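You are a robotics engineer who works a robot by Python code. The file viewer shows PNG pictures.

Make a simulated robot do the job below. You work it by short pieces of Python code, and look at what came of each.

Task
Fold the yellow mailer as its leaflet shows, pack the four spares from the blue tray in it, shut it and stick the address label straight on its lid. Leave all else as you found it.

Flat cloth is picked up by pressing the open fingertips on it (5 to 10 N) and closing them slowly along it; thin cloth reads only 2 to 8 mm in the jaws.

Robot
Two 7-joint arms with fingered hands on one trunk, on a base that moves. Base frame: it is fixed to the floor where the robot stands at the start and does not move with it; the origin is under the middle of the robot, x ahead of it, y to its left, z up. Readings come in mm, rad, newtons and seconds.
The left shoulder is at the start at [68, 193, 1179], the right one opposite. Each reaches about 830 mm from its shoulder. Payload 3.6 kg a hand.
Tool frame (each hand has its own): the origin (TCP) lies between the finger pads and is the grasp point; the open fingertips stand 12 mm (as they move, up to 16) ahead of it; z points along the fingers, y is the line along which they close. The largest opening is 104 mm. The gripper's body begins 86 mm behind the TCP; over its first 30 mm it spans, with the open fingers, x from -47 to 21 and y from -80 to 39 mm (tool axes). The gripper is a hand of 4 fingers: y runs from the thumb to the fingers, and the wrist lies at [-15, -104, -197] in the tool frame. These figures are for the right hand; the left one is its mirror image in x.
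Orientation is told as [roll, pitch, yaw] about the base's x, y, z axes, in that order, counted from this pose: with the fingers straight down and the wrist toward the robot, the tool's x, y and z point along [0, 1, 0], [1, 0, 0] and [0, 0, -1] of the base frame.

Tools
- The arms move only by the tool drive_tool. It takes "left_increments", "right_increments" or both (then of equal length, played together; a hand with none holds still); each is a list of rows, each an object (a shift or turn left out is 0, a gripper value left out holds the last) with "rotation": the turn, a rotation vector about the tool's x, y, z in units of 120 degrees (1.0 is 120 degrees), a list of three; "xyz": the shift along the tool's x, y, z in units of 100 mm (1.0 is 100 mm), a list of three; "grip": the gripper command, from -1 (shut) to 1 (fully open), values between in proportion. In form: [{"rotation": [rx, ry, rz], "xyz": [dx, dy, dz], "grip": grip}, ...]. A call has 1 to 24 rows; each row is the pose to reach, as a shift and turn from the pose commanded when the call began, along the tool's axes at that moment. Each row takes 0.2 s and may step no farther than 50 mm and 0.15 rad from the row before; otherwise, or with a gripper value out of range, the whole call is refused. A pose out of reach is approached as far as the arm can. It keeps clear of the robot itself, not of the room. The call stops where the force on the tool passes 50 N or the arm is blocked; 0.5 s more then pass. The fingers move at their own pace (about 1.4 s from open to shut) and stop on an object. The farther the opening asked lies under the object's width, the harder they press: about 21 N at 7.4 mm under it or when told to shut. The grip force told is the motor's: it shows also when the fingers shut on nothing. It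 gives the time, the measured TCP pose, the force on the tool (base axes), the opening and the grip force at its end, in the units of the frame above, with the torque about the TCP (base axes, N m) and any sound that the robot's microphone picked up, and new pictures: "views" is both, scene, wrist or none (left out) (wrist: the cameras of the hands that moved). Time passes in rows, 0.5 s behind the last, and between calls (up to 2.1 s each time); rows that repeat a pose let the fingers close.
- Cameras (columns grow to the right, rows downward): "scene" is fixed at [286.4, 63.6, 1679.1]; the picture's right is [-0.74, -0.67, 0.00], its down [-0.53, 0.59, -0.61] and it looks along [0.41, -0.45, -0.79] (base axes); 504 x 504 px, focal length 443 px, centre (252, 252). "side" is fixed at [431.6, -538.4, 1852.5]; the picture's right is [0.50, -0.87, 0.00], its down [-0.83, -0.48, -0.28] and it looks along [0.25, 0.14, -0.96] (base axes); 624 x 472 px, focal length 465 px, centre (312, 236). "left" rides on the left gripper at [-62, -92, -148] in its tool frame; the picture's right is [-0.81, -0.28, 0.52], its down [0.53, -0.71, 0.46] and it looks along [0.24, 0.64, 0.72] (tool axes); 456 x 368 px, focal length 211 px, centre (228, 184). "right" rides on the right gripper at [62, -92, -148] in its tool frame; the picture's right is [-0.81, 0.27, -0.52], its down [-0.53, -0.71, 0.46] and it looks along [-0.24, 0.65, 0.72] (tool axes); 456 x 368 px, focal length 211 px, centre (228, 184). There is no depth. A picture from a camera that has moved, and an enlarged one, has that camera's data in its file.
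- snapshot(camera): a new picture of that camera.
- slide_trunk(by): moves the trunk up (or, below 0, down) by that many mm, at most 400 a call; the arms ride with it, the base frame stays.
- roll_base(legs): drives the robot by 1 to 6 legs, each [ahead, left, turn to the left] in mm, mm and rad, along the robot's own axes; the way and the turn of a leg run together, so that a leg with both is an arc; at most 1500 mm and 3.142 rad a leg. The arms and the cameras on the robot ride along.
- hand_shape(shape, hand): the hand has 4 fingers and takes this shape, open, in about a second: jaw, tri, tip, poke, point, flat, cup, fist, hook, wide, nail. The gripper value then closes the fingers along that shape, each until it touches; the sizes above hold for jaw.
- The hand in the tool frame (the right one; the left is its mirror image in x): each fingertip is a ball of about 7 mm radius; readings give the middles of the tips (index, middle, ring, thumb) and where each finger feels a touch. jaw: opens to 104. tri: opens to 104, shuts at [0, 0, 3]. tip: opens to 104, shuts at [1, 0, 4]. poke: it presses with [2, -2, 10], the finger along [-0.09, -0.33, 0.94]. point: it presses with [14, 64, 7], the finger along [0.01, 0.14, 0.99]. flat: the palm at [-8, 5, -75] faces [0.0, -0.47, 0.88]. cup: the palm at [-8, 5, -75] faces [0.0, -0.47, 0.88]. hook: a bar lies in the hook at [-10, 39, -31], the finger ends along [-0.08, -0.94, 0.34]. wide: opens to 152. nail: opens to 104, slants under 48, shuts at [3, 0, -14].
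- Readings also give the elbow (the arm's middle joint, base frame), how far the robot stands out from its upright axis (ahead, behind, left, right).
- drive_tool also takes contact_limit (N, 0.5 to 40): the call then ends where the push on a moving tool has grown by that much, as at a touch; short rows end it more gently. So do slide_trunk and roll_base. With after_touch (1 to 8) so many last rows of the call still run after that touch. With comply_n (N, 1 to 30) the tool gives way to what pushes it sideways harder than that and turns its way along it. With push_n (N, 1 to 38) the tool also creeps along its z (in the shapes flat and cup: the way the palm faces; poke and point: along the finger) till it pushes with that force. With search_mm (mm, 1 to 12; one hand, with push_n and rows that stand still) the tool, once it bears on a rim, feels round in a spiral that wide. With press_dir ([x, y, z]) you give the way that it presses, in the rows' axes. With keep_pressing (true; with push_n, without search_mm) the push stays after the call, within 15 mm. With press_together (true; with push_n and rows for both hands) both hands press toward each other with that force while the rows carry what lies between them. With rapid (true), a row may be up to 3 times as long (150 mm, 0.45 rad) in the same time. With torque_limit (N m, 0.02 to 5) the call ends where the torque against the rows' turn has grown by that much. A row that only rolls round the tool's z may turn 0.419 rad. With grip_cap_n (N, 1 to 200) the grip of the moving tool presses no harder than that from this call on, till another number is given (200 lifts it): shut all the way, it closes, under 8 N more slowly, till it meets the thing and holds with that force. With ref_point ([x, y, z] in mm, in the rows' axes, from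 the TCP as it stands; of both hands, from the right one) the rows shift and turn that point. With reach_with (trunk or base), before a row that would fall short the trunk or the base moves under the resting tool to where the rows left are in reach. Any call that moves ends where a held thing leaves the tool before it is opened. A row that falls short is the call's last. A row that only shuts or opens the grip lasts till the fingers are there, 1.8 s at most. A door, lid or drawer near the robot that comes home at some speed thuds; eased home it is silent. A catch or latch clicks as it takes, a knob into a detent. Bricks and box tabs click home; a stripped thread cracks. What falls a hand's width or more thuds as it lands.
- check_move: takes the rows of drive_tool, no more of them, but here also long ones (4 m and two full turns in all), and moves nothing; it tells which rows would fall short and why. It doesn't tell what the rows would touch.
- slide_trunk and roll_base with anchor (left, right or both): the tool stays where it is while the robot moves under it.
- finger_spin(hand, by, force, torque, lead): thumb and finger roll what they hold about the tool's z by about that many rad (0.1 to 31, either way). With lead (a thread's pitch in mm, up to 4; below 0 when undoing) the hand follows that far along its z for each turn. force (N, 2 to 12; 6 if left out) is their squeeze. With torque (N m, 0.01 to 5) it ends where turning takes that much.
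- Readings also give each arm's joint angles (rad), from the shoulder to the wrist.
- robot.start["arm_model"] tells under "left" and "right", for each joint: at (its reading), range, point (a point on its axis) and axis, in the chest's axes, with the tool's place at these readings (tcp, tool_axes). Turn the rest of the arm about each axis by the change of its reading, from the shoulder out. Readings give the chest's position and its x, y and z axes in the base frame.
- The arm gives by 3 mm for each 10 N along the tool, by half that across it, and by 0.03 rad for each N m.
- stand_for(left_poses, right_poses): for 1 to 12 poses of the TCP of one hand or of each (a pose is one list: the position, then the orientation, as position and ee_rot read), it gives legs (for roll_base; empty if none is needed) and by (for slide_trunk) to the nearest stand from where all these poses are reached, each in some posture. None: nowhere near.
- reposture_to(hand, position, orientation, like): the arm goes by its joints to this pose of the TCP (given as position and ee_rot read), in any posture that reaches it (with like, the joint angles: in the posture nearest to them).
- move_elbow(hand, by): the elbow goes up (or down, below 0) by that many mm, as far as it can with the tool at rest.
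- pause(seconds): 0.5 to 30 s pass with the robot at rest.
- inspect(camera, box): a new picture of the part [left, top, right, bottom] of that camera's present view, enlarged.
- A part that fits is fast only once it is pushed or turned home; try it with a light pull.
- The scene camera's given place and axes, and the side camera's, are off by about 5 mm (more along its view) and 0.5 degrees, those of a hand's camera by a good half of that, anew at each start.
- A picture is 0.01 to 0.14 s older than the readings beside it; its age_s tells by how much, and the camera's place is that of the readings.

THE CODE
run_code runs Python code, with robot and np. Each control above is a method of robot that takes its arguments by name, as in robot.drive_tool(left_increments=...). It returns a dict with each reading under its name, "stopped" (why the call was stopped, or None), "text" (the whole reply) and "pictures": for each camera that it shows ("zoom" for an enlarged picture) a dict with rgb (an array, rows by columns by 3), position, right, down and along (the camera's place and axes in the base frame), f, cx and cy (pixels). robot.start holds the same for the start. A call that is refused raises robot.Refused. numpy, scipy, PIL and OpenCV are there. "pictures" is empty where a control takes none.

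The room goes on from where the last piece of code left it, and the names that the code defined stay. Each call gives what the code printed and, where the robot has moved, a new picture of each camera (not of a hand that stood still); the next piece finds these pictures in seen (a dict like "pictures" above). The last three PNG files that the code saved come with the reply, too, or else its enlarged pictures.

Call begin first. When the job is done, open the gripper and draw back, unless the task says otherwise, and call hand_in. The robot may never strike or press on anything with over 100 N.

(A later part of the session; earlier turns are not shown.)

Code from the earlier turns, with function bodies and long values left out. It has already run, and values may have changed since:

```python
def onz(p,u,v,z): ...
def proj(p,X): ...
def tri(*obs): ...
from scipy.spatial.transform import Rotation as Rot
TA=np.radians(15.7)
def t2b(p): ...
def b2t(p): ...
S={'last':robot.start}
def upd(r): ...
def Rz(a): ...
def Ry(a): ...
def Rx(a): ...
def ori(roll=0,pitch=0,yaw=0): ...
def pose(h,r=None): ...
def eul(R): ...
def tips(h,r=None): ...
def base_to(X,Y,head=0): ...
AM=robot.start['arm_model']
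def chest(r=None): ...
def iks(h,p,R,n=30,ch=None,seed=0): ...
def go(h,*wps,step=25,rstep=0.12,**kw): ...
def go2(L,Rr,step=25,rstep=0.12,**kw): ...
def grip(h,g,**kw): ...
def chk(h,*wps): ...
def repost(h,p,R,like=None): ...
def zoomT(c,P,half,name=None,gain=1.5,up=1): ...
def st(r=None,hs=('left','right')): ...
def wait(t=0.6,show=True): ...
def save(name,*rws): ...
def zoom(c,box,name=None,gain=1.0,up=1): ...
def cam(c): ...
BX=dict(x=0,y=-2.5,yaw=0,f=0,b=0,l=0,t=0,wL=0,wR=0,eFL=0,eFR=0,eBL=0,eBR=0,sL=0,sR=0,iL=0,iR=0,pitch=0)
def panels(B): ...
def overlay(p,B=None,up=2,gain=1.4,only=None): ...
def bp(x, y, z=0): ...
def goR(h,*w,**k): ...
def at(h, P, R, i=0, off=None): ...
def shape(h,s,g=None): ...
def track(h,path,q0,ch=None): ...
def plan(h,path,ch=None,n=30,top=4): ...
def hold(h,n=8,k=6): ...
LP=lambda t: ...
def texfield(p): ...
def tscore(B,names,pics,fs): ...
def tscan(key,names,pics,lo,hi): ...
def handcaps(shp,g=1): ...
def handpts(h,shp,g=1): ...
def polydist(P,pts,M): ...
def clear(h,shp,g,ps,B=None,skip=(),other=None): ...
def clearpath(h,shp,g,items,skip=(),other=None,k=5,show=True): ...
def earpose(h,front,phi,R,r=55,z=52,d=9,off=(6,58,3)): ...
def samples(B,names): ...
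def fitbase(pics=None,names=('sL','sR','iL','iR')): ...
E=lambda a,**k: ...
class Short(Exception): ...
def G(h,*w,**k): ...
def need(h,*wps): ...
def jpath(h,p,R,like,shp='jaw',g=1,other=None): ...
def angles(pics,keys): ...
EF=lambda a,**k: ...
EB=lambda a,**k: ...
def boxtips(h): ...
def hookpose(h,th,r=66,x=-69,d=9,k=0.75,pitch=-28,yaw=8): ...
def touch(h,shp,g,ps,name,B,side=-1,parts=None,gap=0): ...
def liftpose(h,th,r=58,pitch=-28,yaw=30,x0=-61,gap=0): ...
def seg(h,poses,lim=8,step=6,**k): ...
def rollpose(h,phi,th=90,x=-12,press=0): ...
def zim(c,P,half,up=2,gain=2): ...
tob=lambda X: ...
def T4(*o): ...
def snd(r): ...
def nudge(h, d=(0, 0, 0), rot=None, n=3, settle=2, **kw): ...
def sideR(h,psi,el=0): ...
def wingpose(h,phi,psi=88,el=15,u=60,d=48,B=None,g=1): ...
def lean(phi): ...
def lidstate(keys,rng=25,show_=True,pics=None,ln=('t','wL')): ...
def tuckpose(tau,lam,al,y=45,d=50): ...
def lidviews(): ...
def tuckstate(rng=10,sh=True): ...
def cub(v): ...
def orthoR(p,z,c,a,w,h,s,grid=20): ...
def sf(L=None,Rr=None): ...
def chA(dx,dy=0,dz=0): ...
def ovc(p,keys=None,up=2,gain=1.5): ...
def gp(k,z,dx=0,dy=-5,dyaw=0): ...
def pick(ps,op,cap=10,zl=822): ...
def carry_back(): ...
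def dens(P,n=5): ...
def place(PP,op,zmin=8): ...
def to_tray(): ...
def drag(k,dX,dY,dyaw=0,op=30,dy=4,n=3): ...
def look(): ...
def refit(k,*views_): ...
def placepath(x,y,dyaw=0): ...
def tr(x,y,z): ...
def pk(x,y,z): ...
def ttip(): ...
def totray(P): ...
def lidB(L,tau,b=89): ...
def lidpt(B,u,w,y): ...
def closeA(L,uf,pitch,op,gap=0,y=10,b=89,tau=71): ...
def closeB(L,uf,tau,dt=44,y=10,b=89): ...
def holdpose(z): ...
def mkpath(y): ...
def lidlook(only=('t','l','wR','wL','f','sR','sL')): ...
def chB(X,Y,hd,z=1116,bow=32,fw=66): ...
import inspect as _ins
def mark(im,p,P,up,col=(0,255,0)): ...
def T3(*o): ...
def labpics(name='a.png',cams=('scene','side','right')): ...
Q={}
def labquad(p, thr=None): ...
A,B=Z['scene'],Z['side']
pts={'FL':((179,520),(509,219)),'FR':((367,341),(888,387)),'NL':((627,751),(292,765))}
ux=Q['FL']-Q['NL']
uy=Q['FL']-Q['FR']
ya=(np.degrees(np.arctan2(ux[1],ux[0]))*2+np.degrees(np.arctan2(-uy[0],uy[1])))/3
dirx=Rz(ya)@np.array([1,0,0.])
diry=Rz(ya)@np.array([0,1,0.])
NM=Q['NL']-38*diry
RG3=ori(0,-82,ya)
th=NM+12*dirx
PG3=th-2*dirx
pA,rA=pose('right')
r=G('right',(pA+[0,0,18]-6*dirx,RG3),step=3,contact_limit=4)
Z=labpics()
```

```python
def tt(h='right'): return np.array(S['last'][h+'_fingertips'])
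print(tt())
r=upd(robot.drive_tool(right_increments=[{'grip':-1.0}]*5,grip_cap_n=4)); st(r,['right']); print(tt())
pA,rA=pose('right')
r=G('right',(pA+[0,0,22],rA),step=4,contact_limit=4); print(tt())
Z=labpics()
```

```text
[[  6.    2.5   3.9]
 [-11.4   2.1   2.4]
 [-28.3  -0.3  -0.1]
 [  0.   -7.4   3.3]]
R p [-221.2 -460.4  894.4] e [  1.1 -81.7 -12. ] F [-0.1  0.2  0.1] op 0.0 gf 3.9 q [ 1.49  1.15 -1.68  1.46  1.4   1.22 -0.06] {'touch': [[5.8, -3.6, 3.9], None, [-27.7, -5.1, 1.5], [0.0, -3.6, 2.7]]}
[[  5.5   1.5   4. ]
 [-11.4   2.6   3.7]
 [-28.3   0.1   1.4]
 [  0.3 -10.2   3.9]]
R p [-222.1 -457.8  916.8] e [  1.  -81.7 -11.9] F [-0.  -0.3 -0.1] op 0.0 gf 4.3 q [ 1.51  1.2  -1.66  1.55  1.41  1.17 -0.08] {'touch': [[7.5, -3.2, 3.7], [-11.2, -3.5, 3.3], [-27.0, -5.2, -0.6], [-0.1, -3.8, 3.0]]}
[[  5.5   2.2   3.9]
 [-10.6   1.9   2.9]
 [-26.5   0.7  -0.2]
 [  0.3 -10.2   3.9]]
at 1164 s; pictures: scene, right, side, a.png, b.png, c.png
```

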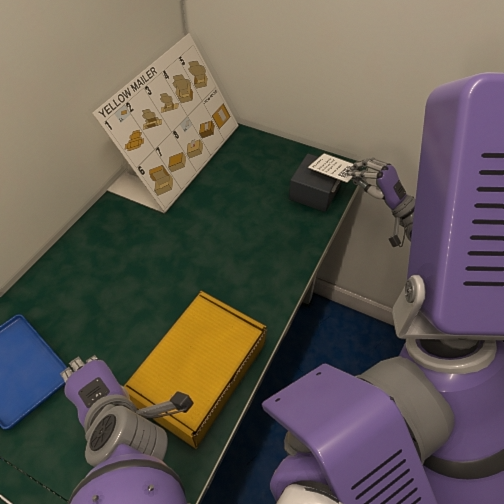

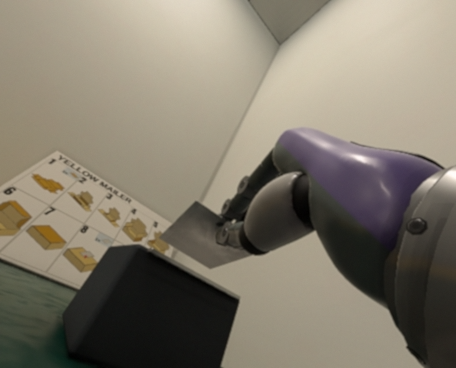

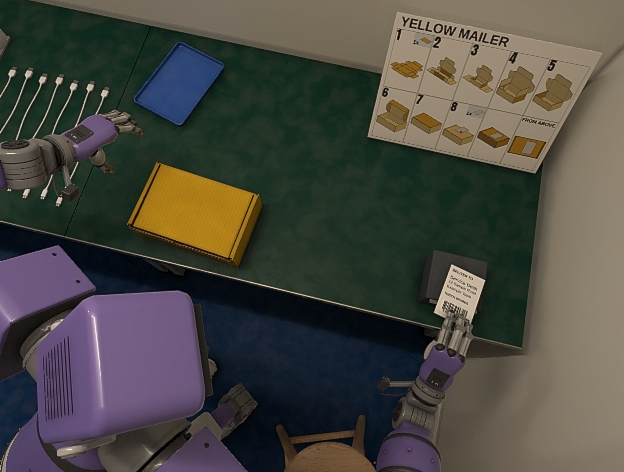

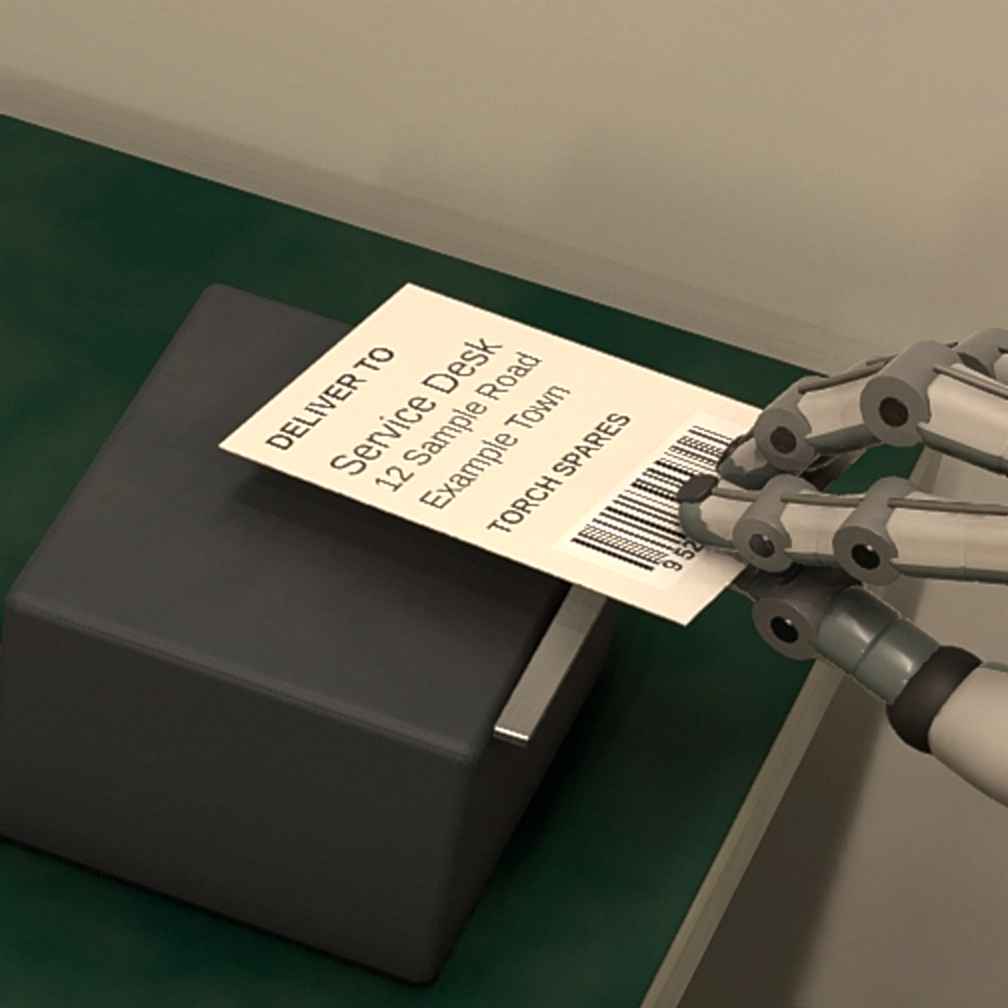

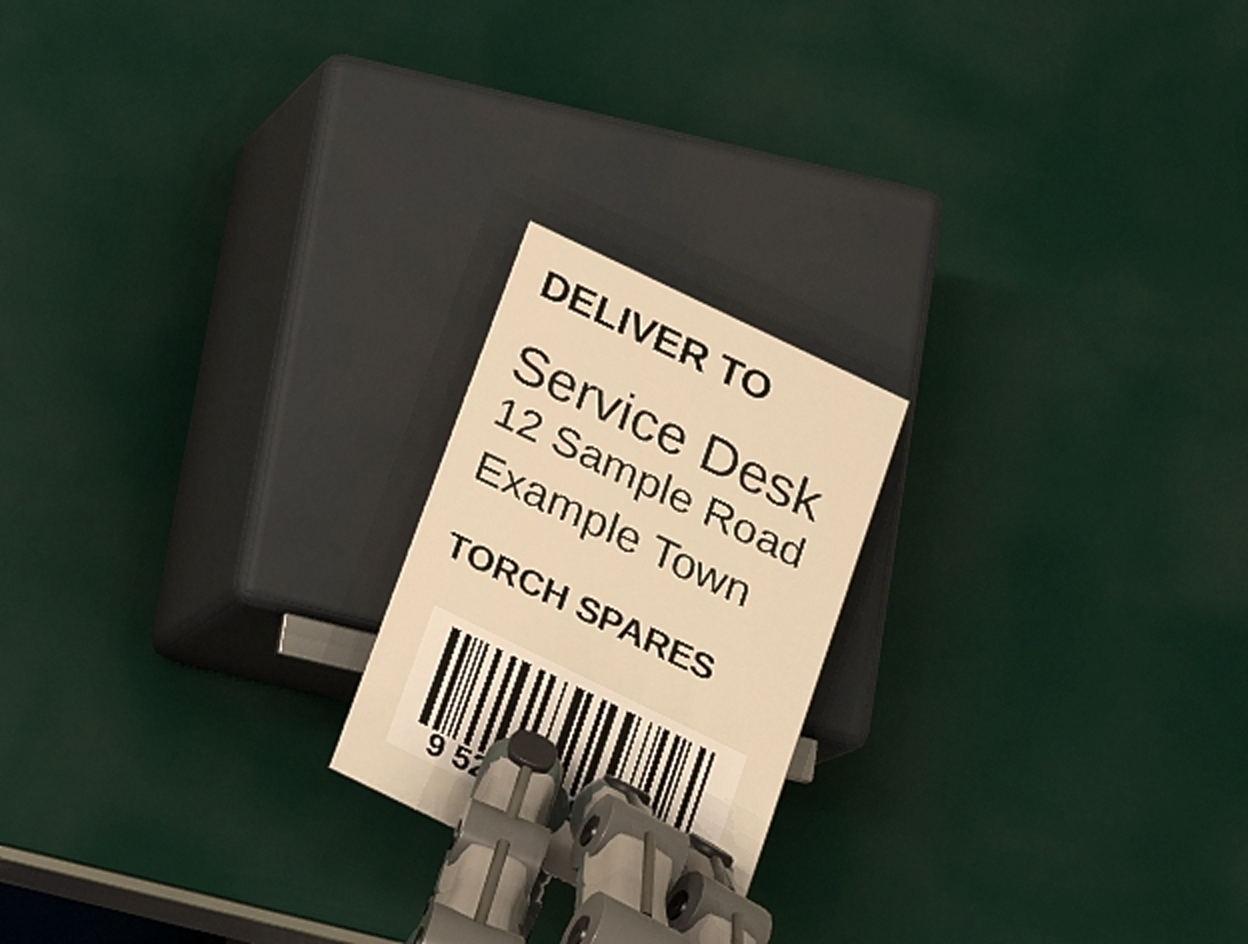

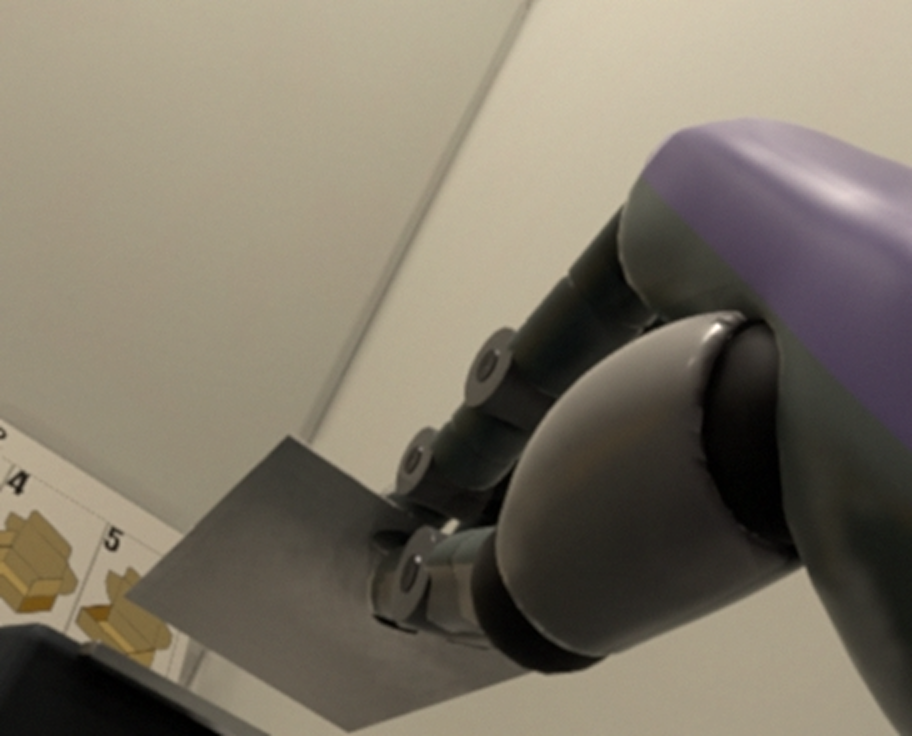

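```python
from scipy.optimize import least_squares as _ls
from scipy.ndimage import map_coordinates as _mc, gaussian_filter as _gf
LL,LW=113.5,76.0
def labcorn(c,Rl): return np.array([c+Rl@np.array([sx*LL/2,sy*LW/2,0]) for sx,sy in ((1,1),(1,-1),(-1,-1),(-1,1))])  # FL FR NR NL
def projT(p,P): return proj(p,np.array([t2b(x) for x in np.atleast_2d(P)]))
def edgepts(p,c,Rl,rng=10,n=24,chan=2,minj=25):
    g=_gf(np.asarray(p['rgb'])[...,chan].astype(float),0.8); C=labcorn(c,Rl); uv=projT(p,C); ctr=uv.mean(0); out=[]
    for e in range(4):
        a,b=uv[e],uv[(e+1)%4]; t=(b-a)/np.linalg.norm(b-a); nn=np.array([t[1],-t[0]])
        if nn@((a+b)/2-ctr)<0: nn=-nn
        for s in np.linspace(0.05,0.95,n):
            q=a+(b-a)*s; ss=np.arange(-rng,rng+0.01,0.25); xy=q+ss[:,None]*nn
            if xy.min()<1 or xy[:,0].max()>g.shape[1]-2 or xy[:,1].max()>g.shape[0]-2: continue
            pr=_mc(g,[xy[:,1]-0.5,xy[:,0]-0.5],order=1); d=pr[:-12]-pr[12:]; k=d.argmax()
            if d[k]>minj and 0<k<len(d)-1:
                lo,hi=max(0,k-6),min(len(d),k+7); w=np.clip(d[lo:hi]-0.6*d[k],0,None); kk=(np.arange(lo,hi)*w).sum()/w.sum()
                out.append((e,q+(-rng+0.25*(kk+6))*nn))
    return out
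def labfit(pics,c,Rl,its=(14,6,3),fixz=None):
    for rng in its:
        E=[(p,edgepts(p,c,Rl,rng)) for p in pics]
        def res(x):
            C=labcorn(c+x[:3],Rot.from_rotvec(x[3:6]/60).as_matrix()@Rl); o=[]
            for j,(p,ep) in enumerate(E):
                uv=projT(p,C)+(x[6+2*(j-1):8+2*(j-1)] if j else 0)
                for e,q in ep:
                    a,b=uv[e],uv[(e+1)%4]; t=(b-a)/np.linalg.norm(b-a); o.append((q-a)[0]*t[1]-(q-a)[1]*t[0])
            return np.r_[o,x[6:]*0.3]
        sol=_ls(res,np.zeros(6+2*(len(pics)-1)),loss='cauchy',f_scale=0.7)
        c=c+sol.x[:3]; Rl=Rot.from_rotvec(sol.x[3:6]/60).as_matrix()@Rl
    rr=res(np.r_[sol.x*0+np.r_[np.zeros(6),sol.x[6:]]])
    return c,Rl,[len(e) for _,e in E],round(float(np.median(abs(rr))),2)
def leul(Rl): return Rot.from_matrix(Rl).as_euler('xyz',degrees=True).round(2)
A,B=Z['scene'],Z['side']
pts={'FL':((218,445),(530,221)),'FR':((408,283),(909,401)),'NL':((687,625),(329,767))}
for k,(a,b) in pts.items(): Q[k],e=T3((A,a[0]/2,a[1]/2),(B,b[0]/2,b[1]/2))
ux=Q['FL']-Q['NL']; uy=Q['FL']-Q['FR']; ux/=np.linalg.norm(ux); uy-=ux*(uy@ux); uy/=np.linalg.norm(uy)
Lc=(Q['FR']+Q['NL'])/2; LR=np.c_[ux,uy,np.cross(ux,uy)]; print(Lc,leul(LR))
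Lc,LR,ne,er=labfit([B,A],Lc,LR); print(Lc,leul(LR),ne,er)
def intool(c,Rl):
    p,R=pose('right'); return R.T@(c-p), R.T@Rl
LT=intool(Lc,LR); print(LT[0],LT[1].round(3))
wait(10)
Z=labpics(cams=('scene','side'))
c2,R2,ne,er=labfit([Z['side'],Z['scene']],Lc,LR); print(c2,leul(R2),ne,er); LT2=intool(c2,R2); print(LT2[0],LT2[1].round(3),tt())
save('a.png',[overlay(Z['scene'],only=[],up=1)]); save('b.png',[overlay(Z['side'],only=[],up=1)])
```

```text
[-176.2  -466.82  909.93] [  3.45   6.31 -10.96]
[-176.66 -467.31  908.53] [  3.82   6.93 -11.09] [78, 12] 0.03
[-0.79 -1.49 47.09] [[-0.    1.   -0.06]
 [ 0.02  0.07  1.  ]
 [ 1.    0.   -0.02]]
L p [-54.6 282.2 968.9] e [  0.  -13.3 -21.1] F [-0.  0. -0.] op 79.2 gf 0.0 q [ 1.3   2.34 -1.02  2.51  0.86 -0.42  1.21] 
R p [-221.9 -457.7  916.3] e [  1.1 -81.7 -12. ] F [-0.1 -0.   0.1] op 0.0 gf 4.3 q [ 1.51  1.2  -1.66  1.55  1.41  1.17 -0.08] {'touch': [[6.0, -2.1, 3.6], [-10.3, -2.8, 3.0], [-27.3, -4.4, 0.3], [-0.8, -2.7, 2.2]]}
[-176.42 -466.71  907.83] [  4.23   7.95 -10.17] [79, 18] 0.05
[-0.24 -1.69 47.14] [[ 0.01  1.   -0.07]
 [ 0.01  0.07  1.  ]
 [ 1.   -0.01 -0.01]] [[  6.3   3.6   4.2]
 [-10.4   2.6   2.1]
 [-28.2   2.   -0.2]
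 [  0.2  -8.8   3.8]]
at 1174 s; pictures: scene, side, a.png, b.png
```

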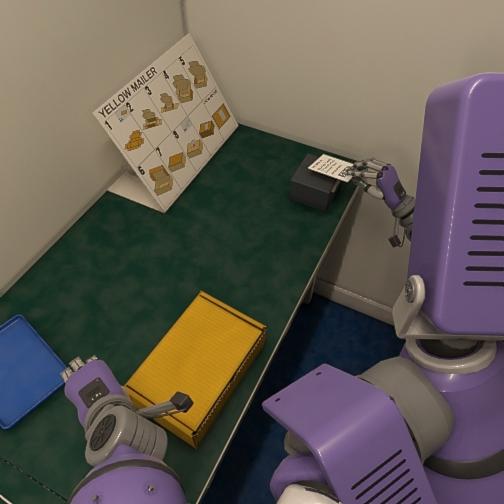

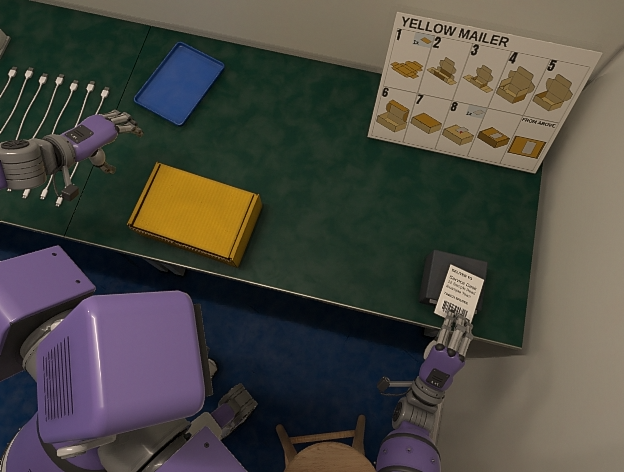

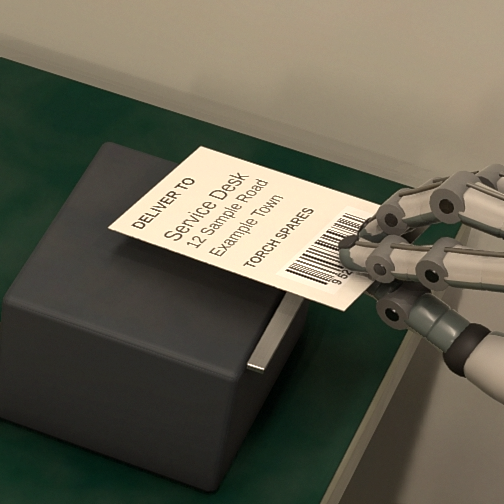

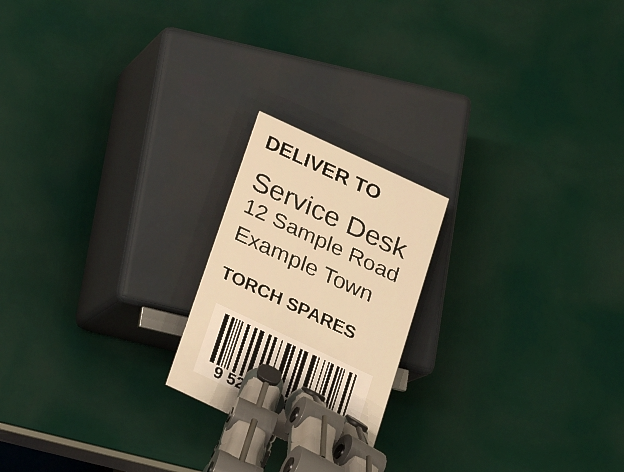

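```python
print(BX if isinstance(BX,dict) else BX)
zs=zoomT('side',bp(0,0,77),170); zc=zoomT('scene',bp(0,0,77),150)
save('a.png',[overlay(zs,only=[],up=2.4,gain=1.3)]); save('b.png',[overlay(zc,only=[],up=2.4,gain=1.3)])
```

```text
{'x': -118.1, 'y': 129.5, 'yaw': -5.3, 'f': 89, 'b': 89.5, 'l': 91.80000000000001, 't': 87, 'wL': 90.4, 'wR': 89.6, 'eFL': 90, 'eFR': 91.0, 'eBL': 90.0, 'eBR': 89.5, 'sL': 90, 'sR': 90, 'iL': 180, 'iR': 180, 'pitch': 0}
at 1174 s; pictures: a.png, b.png
```

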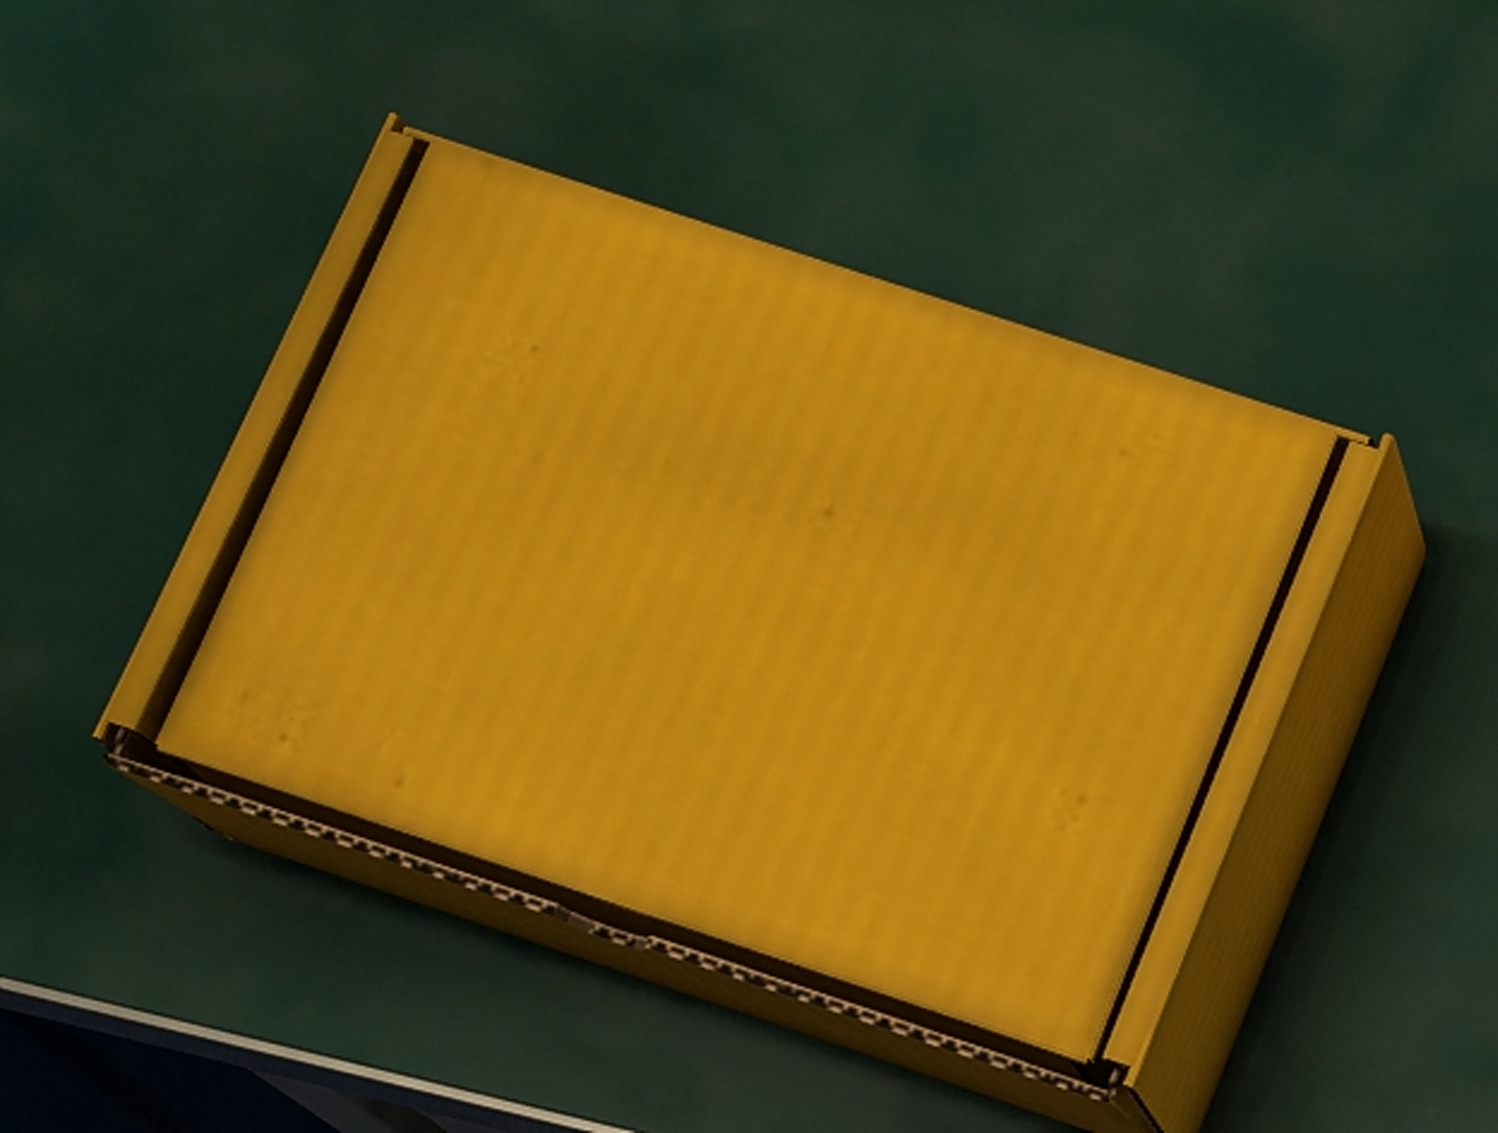

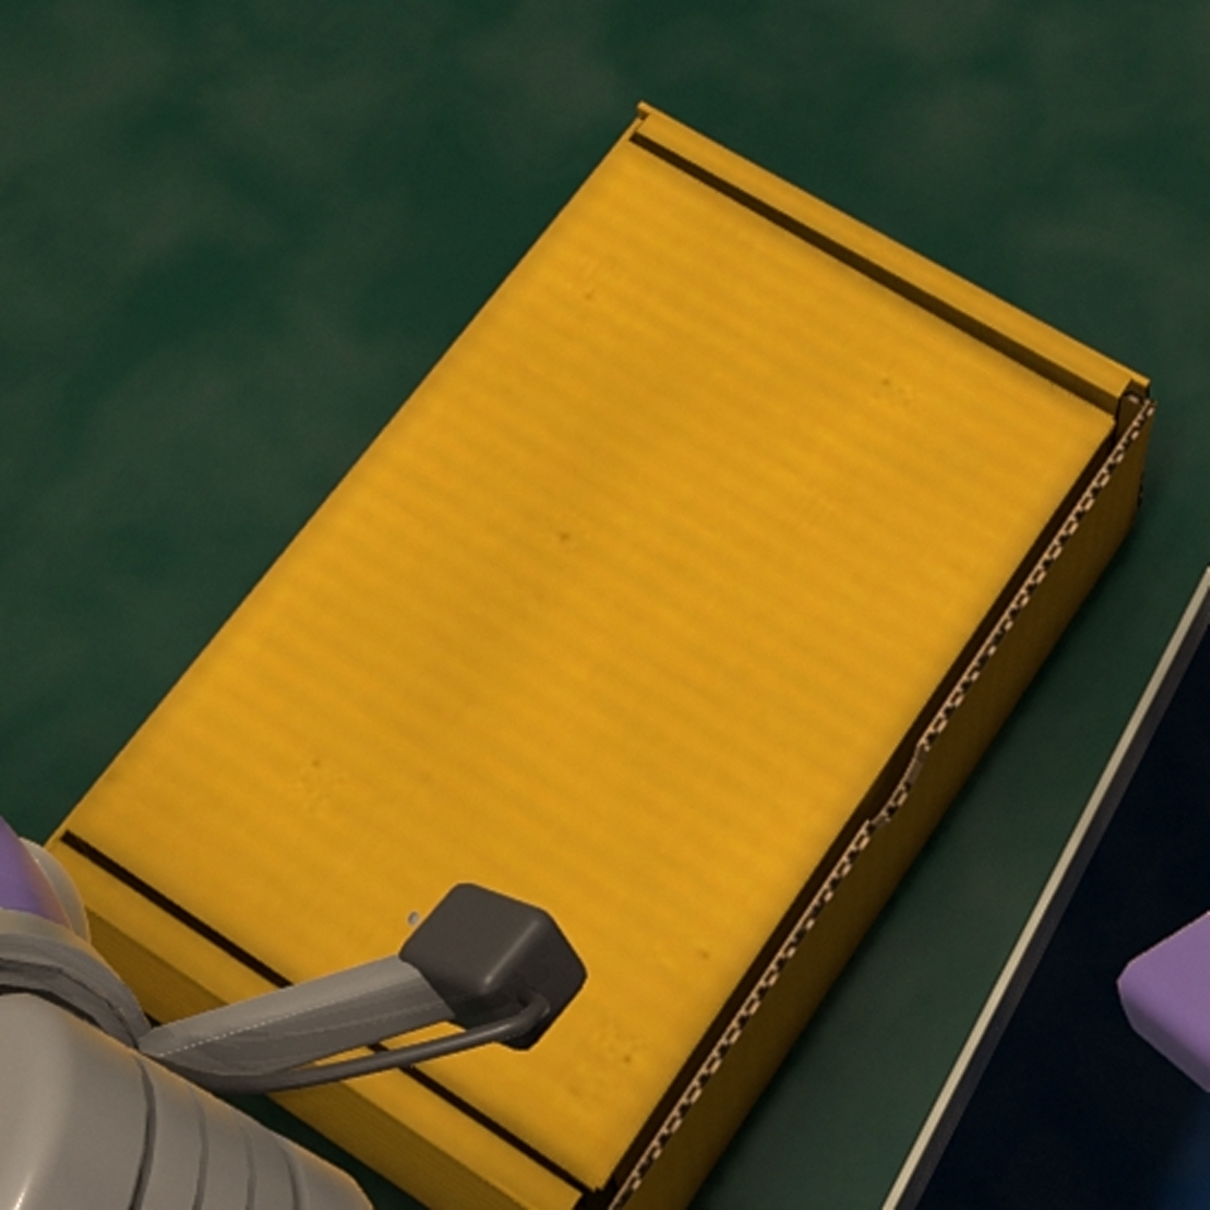

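```python
lp={'BL':((428,143),(70,830)),'BR':((1338,437),(630,141)),'FR':((1093,1060),(1115,418)),'FL':((157,746),(597,1190))}
LC={}
for k,(a,b) in lp.items():
    X,e=T3((zs,a[0]/2.4,a[1]/2.4),(zc,b[0]/2.4,b[1]/2.4)); LC[k]=X; print(k,X.round(1),e)
ux=(LC['BL']+LC['BR']-LC['FL']-LC['FR'])/2; uy=(LC['BL']-LC['BR']+LC['FL']-LC['FR'])/2
print(np.linalg.norm(ux),np.linalg.norm(uy),np.degrees(np.arctan2(ux[1],ux[0])),np.degrees(np.arctan2(-uy[0],uy[1])),np.degrees(np.arcsin(ux[2]/np.linalg.norm(ux))),np.degrees(np.arcsin(uy[2]/np.linalg.norm(uy))))
LIDC=np.mean(list(LC.values()),0); print(LIDC)
for nm,pp,j in (('side',zs,0),('scene',zc,1)):
    C={k:b2t(onz(pp,v[j][0]/2.4,v[j][1]/2.4,LC[k][2])) for k,v in lp.items()}
    ux_=(C['BL']+C['BR']-C['FL']-C['FR'])/2; uy_=(C['BL']-C['BR']+C['FL']-C['FR'])/2
    print(nm,np.mean(list(C.values()),0).round(1),np.degrees(np.arctan2(ux_[1],ux_[0])).round(2),np.degrees(np.arctan2(-uy_[0],uy_[1])).round(2))
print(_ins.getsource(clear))
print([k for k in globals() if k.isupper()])
```

```text
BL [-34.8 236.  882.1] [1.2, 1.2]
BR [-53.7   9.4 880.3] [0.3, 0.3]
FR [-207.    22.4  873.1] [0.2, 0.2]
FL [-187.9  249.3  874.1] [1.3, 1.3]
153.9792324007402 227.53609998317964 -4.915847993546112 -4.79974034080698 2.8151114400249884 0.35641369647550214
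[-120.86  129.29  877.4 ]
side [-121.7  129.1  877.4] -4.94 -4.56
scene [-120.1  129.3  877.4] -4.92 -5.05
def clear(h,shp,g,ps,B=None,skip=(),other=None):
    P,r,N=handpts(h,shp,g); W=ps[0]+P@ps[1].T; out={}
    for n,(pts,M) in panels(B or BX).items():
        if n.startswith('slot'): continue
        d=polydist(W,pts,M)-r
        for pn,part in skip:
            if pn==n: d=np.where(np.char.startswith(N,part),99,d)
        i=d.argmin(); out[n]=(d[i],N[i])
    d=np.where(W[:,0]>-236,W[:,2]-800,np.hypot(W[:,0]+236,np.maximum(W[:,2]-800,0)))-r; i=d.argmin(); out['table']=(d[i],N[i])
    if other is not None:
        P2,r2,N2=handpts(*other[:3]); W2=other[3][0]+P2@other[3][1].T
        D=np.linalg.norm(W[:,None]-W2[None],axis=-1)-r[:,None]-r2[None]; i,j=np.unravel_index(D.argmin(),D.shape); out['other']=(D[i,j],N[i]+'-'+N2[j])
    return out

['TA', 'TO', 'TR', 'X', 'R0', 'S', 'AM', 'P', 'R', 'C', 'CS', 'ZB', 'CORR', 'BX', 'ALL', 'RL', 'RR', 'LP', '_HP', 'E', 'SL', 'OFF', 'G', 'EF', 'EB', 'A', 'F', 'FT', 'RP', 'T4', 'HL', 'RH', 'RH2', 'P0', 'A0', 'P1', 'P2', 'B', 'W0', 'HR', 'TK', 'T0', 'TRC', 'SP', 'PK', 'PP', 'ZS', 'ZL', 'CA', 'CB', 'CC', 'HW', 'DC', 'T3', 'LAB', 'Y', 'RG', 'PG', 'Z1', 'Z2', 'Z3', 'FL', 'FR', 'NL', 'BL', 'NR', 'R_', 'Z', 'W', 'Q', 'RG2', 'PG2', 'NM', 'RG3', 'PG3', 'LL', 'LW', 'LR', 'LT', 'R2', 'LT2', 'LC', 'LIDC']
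at 1174 s; pictures: none, as the robot has not moved
```

```python
import dis,types
def globs(code):
    o={i.argval for i in dis.get_instructions(code) if i.opname=='LOAD_GLOBAL'}
    for c in code.co_consts:
        if isinstance(c,types.CodeType): o|=globs(c)
    return o
def deps(f,seen_=None):
    seen_=set() if seen_ is None else seen_
    for n in globs(f.__code__):
        if n in seen_ or n not in globals(): continue
        seen_.add(n)
        if isinstance(globals()[n],types.FunctionType): deps(globals()[n],seen_)
    return seen_
allg=set()
for f in (go,G,goR,go2,nudge,seg,grip,shape,hold,chk,repost,iks,plan,cam,zoom,zoomT,overlay,save,onz,tri,orthoR,clearpath,base_to,sf,at,bp,wait,chest,chB,handpts,panels): allg|=deps(f)
for n in sorted(allg):
    v=globals()[n]
    if not isinstance(v,(types.FunctionType,types.ModuleType,type)): print(n,type(v).__name__,str(v)[:70].replace('\n',' '))
print([n for n in sorted(allg) if isinstance(globals()[n],types.FunctionType)])
```

```text
AM dict {'left': {'at': [2.01324, 0.10804, -1.1596, 1.87658, 0.95749, -2.0101,
BX dict {'x': -118.1, 'y': 129.5, 'yaw': -5.3, 'f': 89, 'b': 89.5, 'l': 91.800
CORR dict {'side': array([-0.15, -3.16,  9.  ]), 'scene': array([-3.85, -1.08,  
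CS dict {'side': {'position': array([ 431.45, -541.56, 1861.5 ]), 'right': arr
R0 ndarray [[ 0.  1.  0.]  [ 1.  0.  0.]  [ 0.  0. -1.]]
S dict {'last': {'stopped': None, 'text': 't: 1174.3\nleft_position: [627.1, 
TA float64 0.27401669256310973
TO ndarray [ 756. -228.    0.]
TR ndarray [[ 0.96 -0.27  0.  ]  [ 0.27  0.96  0.  ]  [ 0.    0.    1.  ]]
ZB float 802.5
_HP dict {('right', 'tip', 1): (array([[ -29.  ,  -42.  , -120.  ],        [ -2
robot Robot <__main__.Robot object at 0x7ffadd9b4980>
['G', 'Ry', 'Rz', 'Tm', '_z', 'b2t', 'basepose', 'cam', 'chest', 'clear', 'eul', 'fix', 'fk', 'go', 'goR', 'handcaps', 'handpts', 'hinge', 'ik', 'iks', 'interp', 'panels', 'play', 'polydist', 'pose', 'proj', 'ray', 'rows', 'st', 't2b', 'track', 'upd', 'wait', 'zoom']
at 1174 s; pictures: none, as the robot has not moved
```

```python
BX.update(x=-122.0,y=129.3,yaw=-4.9)
LYAW=-4.9
def lidp(x,y,h=0): return LIDC+Rz(LYAW)@np.array([x,y,0.])+[0,0,x*np.tan(np.radians(2.8))+h]
def labpose(tilt,h=0,xf=56.5,y=-20,roll=0.35):
    Rl=Rz(LYAW)@Ry(tilt)@Rx(roll); far=lidp(xf,y,h); return far-Rl@[LL/2,0,0],Rl
def handfor(c,Rl,lt):
    Rh=Rl@lt[1].T; return c-Rh@lt[0],Rh
for tl in (14,17,20,23):
    ps=handfor(*labpose(tl),LT2); print(tl,ps[0].round(1),eul(ps[1]).round(1))
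    clearpath('right','jaw',-1,[(ps,{})]); clearpath('right','jaw',-0.85,[(ps,{})])
for n,a,b,ra,rb in handcaps('jaw',-1):
    if 'th' in n: print(n,a,b,ra,rb)
```

```text
14 [-166.2  114.   907.1] [-14.6 -75.2   9.4]
   f:-2(T1@0) t:4(T1@0) l:4(T1@0) wR:67(G2@0) iR:71(G2@0)
   f:-3(T1@0) t:2(T1@0) l:2(T1@0) wR:69(G2@0) iR:72(G2@0)
17 [-164.6  113.9  912.4] [-12.2 -72.3   7.1]
   f:5(T1@0) t:10(T1@0) l:10(T1@0) wR:70(G2@0) iR:73(G2@0)
   f:4(T1@0) t:9(T1@0) l:9(T1@0) wR:72(G2@0) iR:75(G2@0)
20 [-162.8  113.8  917.5] [-10.4 -69.3   5.4]
   f:13(T1@0) t:17(T1@0) l:17(T1@0) wR:72(G2@0) iR:75(G2@0)
   f:11(T1@0) l:16(T1@0) t:16(T1@0) wR:75(G2@0) iR:77(G2@0)
23 [-160.7  113.6  922.5] [ -9.  -66.4   4.2]
   f:20(T1@0) t:24(T1@0) l:24(T1@0) wR:75(G2@0) iR:78(G2@0)
   f:19(T1@0) l:23(T1@0) t:23(T1@0) wR:78(G2@0) iR:80(G2@0)
at 1174 s; pictures: none, as the robot has not moved
```

```python
TL=18.5
psR=handfor(*labpose(TL),LT2); bx_=Rz(LYAW)@np.array([1,0,0.])
pathR=[(psR[0]+[0,0,70],psR[1]),psR,(psR[0]-60*bx_+[0,0,8],psR[1])]
tipL=lidp(47,-20,3.2+7)
cands={}
for yw,pt in ((-45,-10),(-45,-25),(-65,-15),(-30,-15)):
    Rl_=ori(0,pt,yw); psL=(tipL-Rl_@np.array([-2,-1,4.]),Rl_); cands[(yw,pt)]=psL
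    print(yw,pt,end=' '); clearpath('left','poke',-1,[(psL,{})],other=('right','jaw',-0.8,psR),k=6)
print('q now',S['last']['left_joint angles'],S['last']['right_joint angles'])
for bs in ((-640,280,0),(-620,230,0),(-610,200,-10),(-600,250,-10)):
    ch=chB(*bs,z=1122); print('BASE',bs); print(' R'); plan('right',pathR,ch=ch,n=14,top=2)
    for k in ((-45,-25),(-30,-15)):
        psL=cands[k]; print(' L',k); plan('left',[(psL[0]+[0,0,50],psL[1]),psL,(psL[0]-90*bx_,psL[1])],ch=ch,n=14,top=2)
```

```text
-45 -10    l:2(I2@0) b:25(I2@0) other:26(T0-I2@0) base:79(I2@0) wR:82(I1@0) table:82(I2@0)
-45 -25    l:2(I2@0) other:15(cam0-palm0@0) b:25(I2@0) t:72(T0@0) iL:74(drum0@0) sL:75(drum0@0)
-65 -15    l:2(I2@0) b:25(I2@0) other:39(T0-I2@0) base:79(I2@0) table:82(I2@0) wR:82(I1@0)
-30 -15    l:2(I2@0) other:13(cam0-M0@0) b:25(I2@0) t:76(T0@0) base:79(I2@0) f:81(T0@0)
q now [1.297, 2.335, -1.016, 2.513, 0.862, -0.419, 1.211] [1.508, 1.197, -1.658, 1.546, 1.412, 1.169, -0.082]
BASE (-640, 280, 0)
 R
 L (-45, -25)
   0.39 3 [ 1.38 -0.01 -0.78  1.73  0.42 -1.21  0.26] [ 1.14  0.06 -0.9   2.04  0.22 -1.27  0.37] [-314.  448.  915.]
   0.05 3 [ 2.81 -0.14 -2.5   1.73 -0.06 -0.44  2.72] [ 2.79 -0.19 -2.47  2.04  0.02 -0.8   2.66] [-304.  412. 1285.]
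 L (-30, -15)
   0.41 3 [ 1.67  0.   -1.06  1.64  0.43 -1.41  0.75] [ 1.5   0.07 -1.19  1.96  0.26 -1.55  0.91] [-271.  449.  986.]
   0.19 3 [ 1.98  0.11 -1.42  1.64 -2.48  1.22 -2.07] [ 1.86  0.15 -1.51  1.96 -2.67  1.4  -1.85] [-247.  479. 1069.]
BASE (-620, 230, 0)
 R
 L (-45, -25)
   0.29 3 [ 1.36  0.16 -0.79  1.92  0.5  -1.24  0.32] [ 1.12  0.23 -0.89  2.22  0.29 -1.29  0.42] [-300.  451.  909.]
   0.08 3 [ 2.8   0.06 -2.47  1.92 -0.05 -0.51  2.54] [ 2.74  0.01 -2.47  2.22 -0.03 -0.89  2.52] [-279.  423. 1288.]
 L (-30, -15)
   0.35 3 [ 1.78  0.23 -1.2   1.86  0.57 -1.38  0.93] [ 1.63  0.27 -1.32  2.16  0.37 -1.54  1.1 ] [-242.  467. 1014.]
   0.15 3 [ 1.9   0.27 -1.34  1.86 -2.51  1.3  -2.1 ] [ 1.77  0.3  -1.44  2.16 -2.71  1.48 -1.9 ] [-235.  477. 1049.]
BASE (-610, 200, -10)
 R
   0.05 3 [ 1.75  0.47 -1.96  2.42 -0.95 -1.94  1.47] [ 1.47  0.46 -2.06  2.37 -1.3  -1.96  1.41] [-320. -165.  993.]
   0.05 3 [ 0.24 -0.06 -0.62  2.42  2.04  0.4  -2.53] [-0.27 -0.35 -0.43  2.37  2.26 -0.27 -2.85] [-628.   45.  809.]
 L (-45, -25)
   0.07 3 [ 1.09  0.18 -0.39  2.17  0.46 -1.45  0.1 ] [ 0.78  0.22 -0.49  2.44  0.28 -1.41  0.15] [-311.  388.  858.]
   0.07 3 [ 2.81  0.45 -2.5   2.17  0.05 -0.62  2.23] [ 2.65  0.43 -2.49  2.44 -0.03 -1.02  2.23] [-238.  452. 1274.]
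 L (-30, -15)
   0.12 3 [ 1.52  0.45 -0.9   2.12  0.49 -1.56  0.81] [ 1.35  0.47 -1.03  2.4   0.28 -1.68  0.96] [-229.  444.  961.]
   0.08 3 [ 1.71  0.55 -1.12  2.12 -2.56  1.46 -2.15] [ 1.56  0.56 -1.24  2.4  -2.78  1.62 -1.98] [-213.  468. 1010.]
BASE (-600, 250, -10)
 R
 L (-45, -25)
   0.15 3 [ 1.17  0.15 -0.57  2.11  0.36 -1.41  0.25] [ 0.9   0.2  -0.71  2.37  0.14 -1.42  0.32] [-284.  423.  871.]
   0.14 3 [ 2.77  0.31 -2.41  2.11  0.17 -0.68  2.22] [ 2.62  0.26 -2.38  2.37  0.1  -1.08  2.26] [-219.  456. 1274.]
 L (-30, -15)
   0.22 3 [ 2.01  0.45 -1.46  2.03  0.64 -1.36  1.27] [ 1.89  0.42 -1.56  2.29  0.44 -1.58  1.48] [-179.  484. 1080.]
   0.05 3 [ 1.75  0.39 -1.18  2.03 -2.61  1.51 -2.09] [ 1.62  0.38 -1.32  2.29 -2.81  1.68 -1.91] [-191.  469. 1012.]
at 1174 s; pictures: none, as the robot has not moved
```

```python
import io,contextlib,time
def quiet(f,*a,**k):
    with contextlib.redirect_stdout(io.StringIO()): return f(*a,**k)
print(chest())
t0=time.time()
qR=np.array(S['last']['right_joint angles'])
psL=cands[(-45,-10)]; pathL=[(psL[0]+[0,0,50],psL[1]),psL,(psL[0]-90*bx_,psL[1])]
for X_ in (-640,-700,-760):
  for Y_ in (160,240,320,400):
    for hd in (0,-15,-30):
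        ch=chB(X_,Y_,hd,z=1122)
        a=quiet(plan,'right',pathR,ch=ch,n=6); 
        if not a or a[0][0]<0.12: continue
        b=quiet(plan,'left',pathL,ch=ch,n=6)
        print(X_,Y_,hd,'R',round(a[0][0],2),a[0][1],a[0][3].round(),'L',(round(b[0][0],2),b[0][1]) if b else None)
print(time.time()-t0)
```

```text
(array([-518.11,   89.13, 1120.6 ]), array([[ 0.73,  0.51,  0.46],
       [-0.44,  0.86, -0.27],
       [-0.53,  0.  ,  0.85]]))
-640 400 -30 R 0.18 [ 0.56 -0.22 -0.12  2.17 -2.3   0.53  2.19] [-603.  240.  808.] L (np.float64(0.21), array([ 1.75,  0.45, -1.02,  1.7 , -2.47,  1.38, -2.38]))
-700 320 -15 R 0.15 [ 0.54 -0.25 -0.12  2.19 -2.71  0.37  2.46] [-627.  184.  809.] L (np.float64(0.38), array([ 1.86,  0.3 , -1.12,  1.44, -2.29,  1.16, -2.62]))
-700 400 -30 R 0.28 [ 0.76 -0.07 -0.28  1.96 -2.58  0.33  2.58] [-632.  174.  813.] L (np.float64(0.29), array([ 1.79,  0.44, -1.01,  1.47, -2.4 ,  1.24, -2.53]))
-760 400 -15 R 0.16 [ 0.8  -0.24  0.15  1.94 -2.29  0.48  2.11] [-615.  235.  823.] L (np.float64(0.09), array([ 2.02, -0.08, -1.21,  0.67, -2.1 ,  0.91, -2.91]))
-760 400 -30 R 0.24 [ 0.91 -0.16 -0.27  1.71 -2.45  0.27  2.4 ] [-642.  177.  833.] L (np.float64(0.28), array([ 1.86,  0.39, -1.01,  1.18, -2.31,  1.11, -2.72]))
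2.8803184032440186
at 1174 s; pictures: none, as the robot has not moved
```

```python
print(np.round(AM['right']['range'],2).tolist())
x,y,hd=S['last']['robot x, y, heading']; B0=b2t([x,y,0]); print(B0,np.degrees(hd-TA))
qL=np.array(S['last']['left_joint angles']); c0,CR=chest()
for X_,Y_ in ((-700,400),(-740,380),(-700,350),(-740,340),(-720,430),(-760,420),(-680,420)):
    dB=np.array([X_-B0[0],Y_-B0[1],0]); ch=(c0+dB,CR)
    pr,rr=pose('right'); pl,rl=pose('left')
    PR_=dens([(pr+dB,rr),(pr+dB+[0,0,60],rr)]+pathR)
    m,qs=track('right',PR_,qR,ch)
    out=f'{X_} {Y_} R {m:.2f} {len(qs)}/{len(PR_)} {np.round(qs[-1],2)}'
    for k in ((-45,-10),(-65,-15)):
        psL=cands[k]; PL_=dens([(pl+dB,rl),(psL[0]+[20,90,60],psL[1]),psL,(psL[0]-90*bx_,psL[1])])
        m,qs=track('left',PL_,qL,ch); out+=f'\n     L{k} {m:.2f} {len(qs)}/{len(PL_)} {np.round(qs[-1],2) if qs else None}'
    print(out)
```

```text
[[-1.15, 2.97], [-0.4, 2.57], [-2.57, 2.57], [0.03, 2.51], [-2.86, 2.86], [-2.01, 2.01], [-3.0, 3.0]]
[-571.94  123.06    0.  ] -30.826085791453735
-700 400 R 0.49 20/20 [ 1.5   0.72 -1.61  2.02  1.99  1.01 -1.18]
     L(-45, -10) -1.00 8/15 [-0.71  2.52  1.09  1.58  1.1  -0.69  1.04]
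     L(-65, -15) -1.00 6/15 [-0.37  2.52  0.55  1.57 -0.57  0.16  2.69]
-740 380 R 0.56 20/20 [ 1.53  0.59 -1.59  1.9   2.04  0.99 -1.21]
     L(-45, -10) -1.00 9/15 [-0.88  2.52  1.28  1.41  1.13 -0.71  0.82]
     L(-65, -15) -1.00 8/15 [-0.61  2.52  0.79  1.36 -0.84  0.25  2.82]
-700 350 R 0.45 20/20 [ 1.48  0.61 -1.64  2.05  2.03  1.1  -1.32]
     L(-45, -10) 0.05 15/15 [-0.71  2.47  1.06  1.98  0.77 -0.89  1.47]
     L(-65, -15) -1.00 8/15 [-0.4   2.52  0.51  1.63 -0.47  0.06  2.57]
-740 340 R 0.51 20/20 [ 1.52  0.5  -1.62  1.91  2.07  1.07 -1.3 ]
     L(-45, -10) 0.05 15/15 [-0.71  2.43  1.05  1.87  0.83 -0.79  1.34]
     L(-65, -15) -1.00 9/15 [-0.56  2.52  0.66  1.42 -0.52  0.17  2.55]
-720 430 R 0.59 20/20 [ 1.53  0.74 -1.58  1.92  1.97  0.93 -1.08]
     L(-45, -10) -1.00 7/15 [-0.83  2.52  1.31  1.45  1.16 -0.77  0.82]
     L(-65, -15) -1.00 6/15 [-0.54  2.52  0.8   1.41 -0.93  0.29  2.95]
-760 420 R 0.64 20/20 [ 1.55  0.62 -1.56  1.79  2.    0.9  -1.08]
     L(-45, -10) -1.00 6/15 [-0.69  2.52  1.08  1.31  1.47 -0.61  0.6 ]
     L(-65, -15) -1.00 7/15 [-0.8   2.52  1.14  1.17 -1.08  0.47  2.89]
-680 420 R 0.45 20/20 [ 1.49  0.82 -1.61  2.06  1.95  0.99 -1.13]
     L(-45, -10) -1.00 8/15 [-0.87  2.52  1.34  1.6   1.   -0.86  1.02]
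     L(-65, -15) -1.00 9/15 [-0.86  2.52  1.22  1.51  1.27 -0.47  0.55]
at 1174 s; pictures: none, as the robot has not moved
```

```python
pr,rr=pose('right')
Wp=[(pr+[0,5,50],rr),(np.array([-200,-340,975.]),ori(0,-75,-8)),(np.array([-80,-240,975.]),psR[1])]
print(chk('right',*Wp))
r=G('right',*Wp,step=14,rstep=0.05)
print(tt())
def predlab(lt):
    p,R=pose('right'); return p+R@lt[0],R@lt[1]
c_,R_l=predlab(LT2)
zs=zoomT('side',c_,110); zc=zoomT('scene',c_,100)
save('a.png',[overlay(zs,only=[],up=1,gain=1.3),overlay(zc,only=[],up=1,gain=1.3)])
```

```text
every row is in reach
right fingertips at the last pose, as now bent (base frame): [[749.0, -475.0, 977.0], [751.0, -491.0, 978.0], [751.0, -509.0, 979.0], [745.0, -482.0, 966.0]]
R p [ -77.  -241.   976.4] e [-10.8 -70.9   5.8] F [ 0.2 -0.   0.2] op 0.0 gf 4.0 q [ 1.7   0.87 -1.6   1.97  2.06  0.85 -1.  ] {'touch': [[5.8, -1.9, 4.3], [-11.2, -3.5, 2.8], [-28.8, -4.6, 0.5], [-1.4, -3.2, 2.5]]}
[[  6.3   3.6   4.2]
 [-10.7   2.6   2.6]
 [-27.7   0.6  -0.4]
 [ -0.6  -9.5   2.6]]
at 1181 s; pictures: scene, right, side, a.png
```

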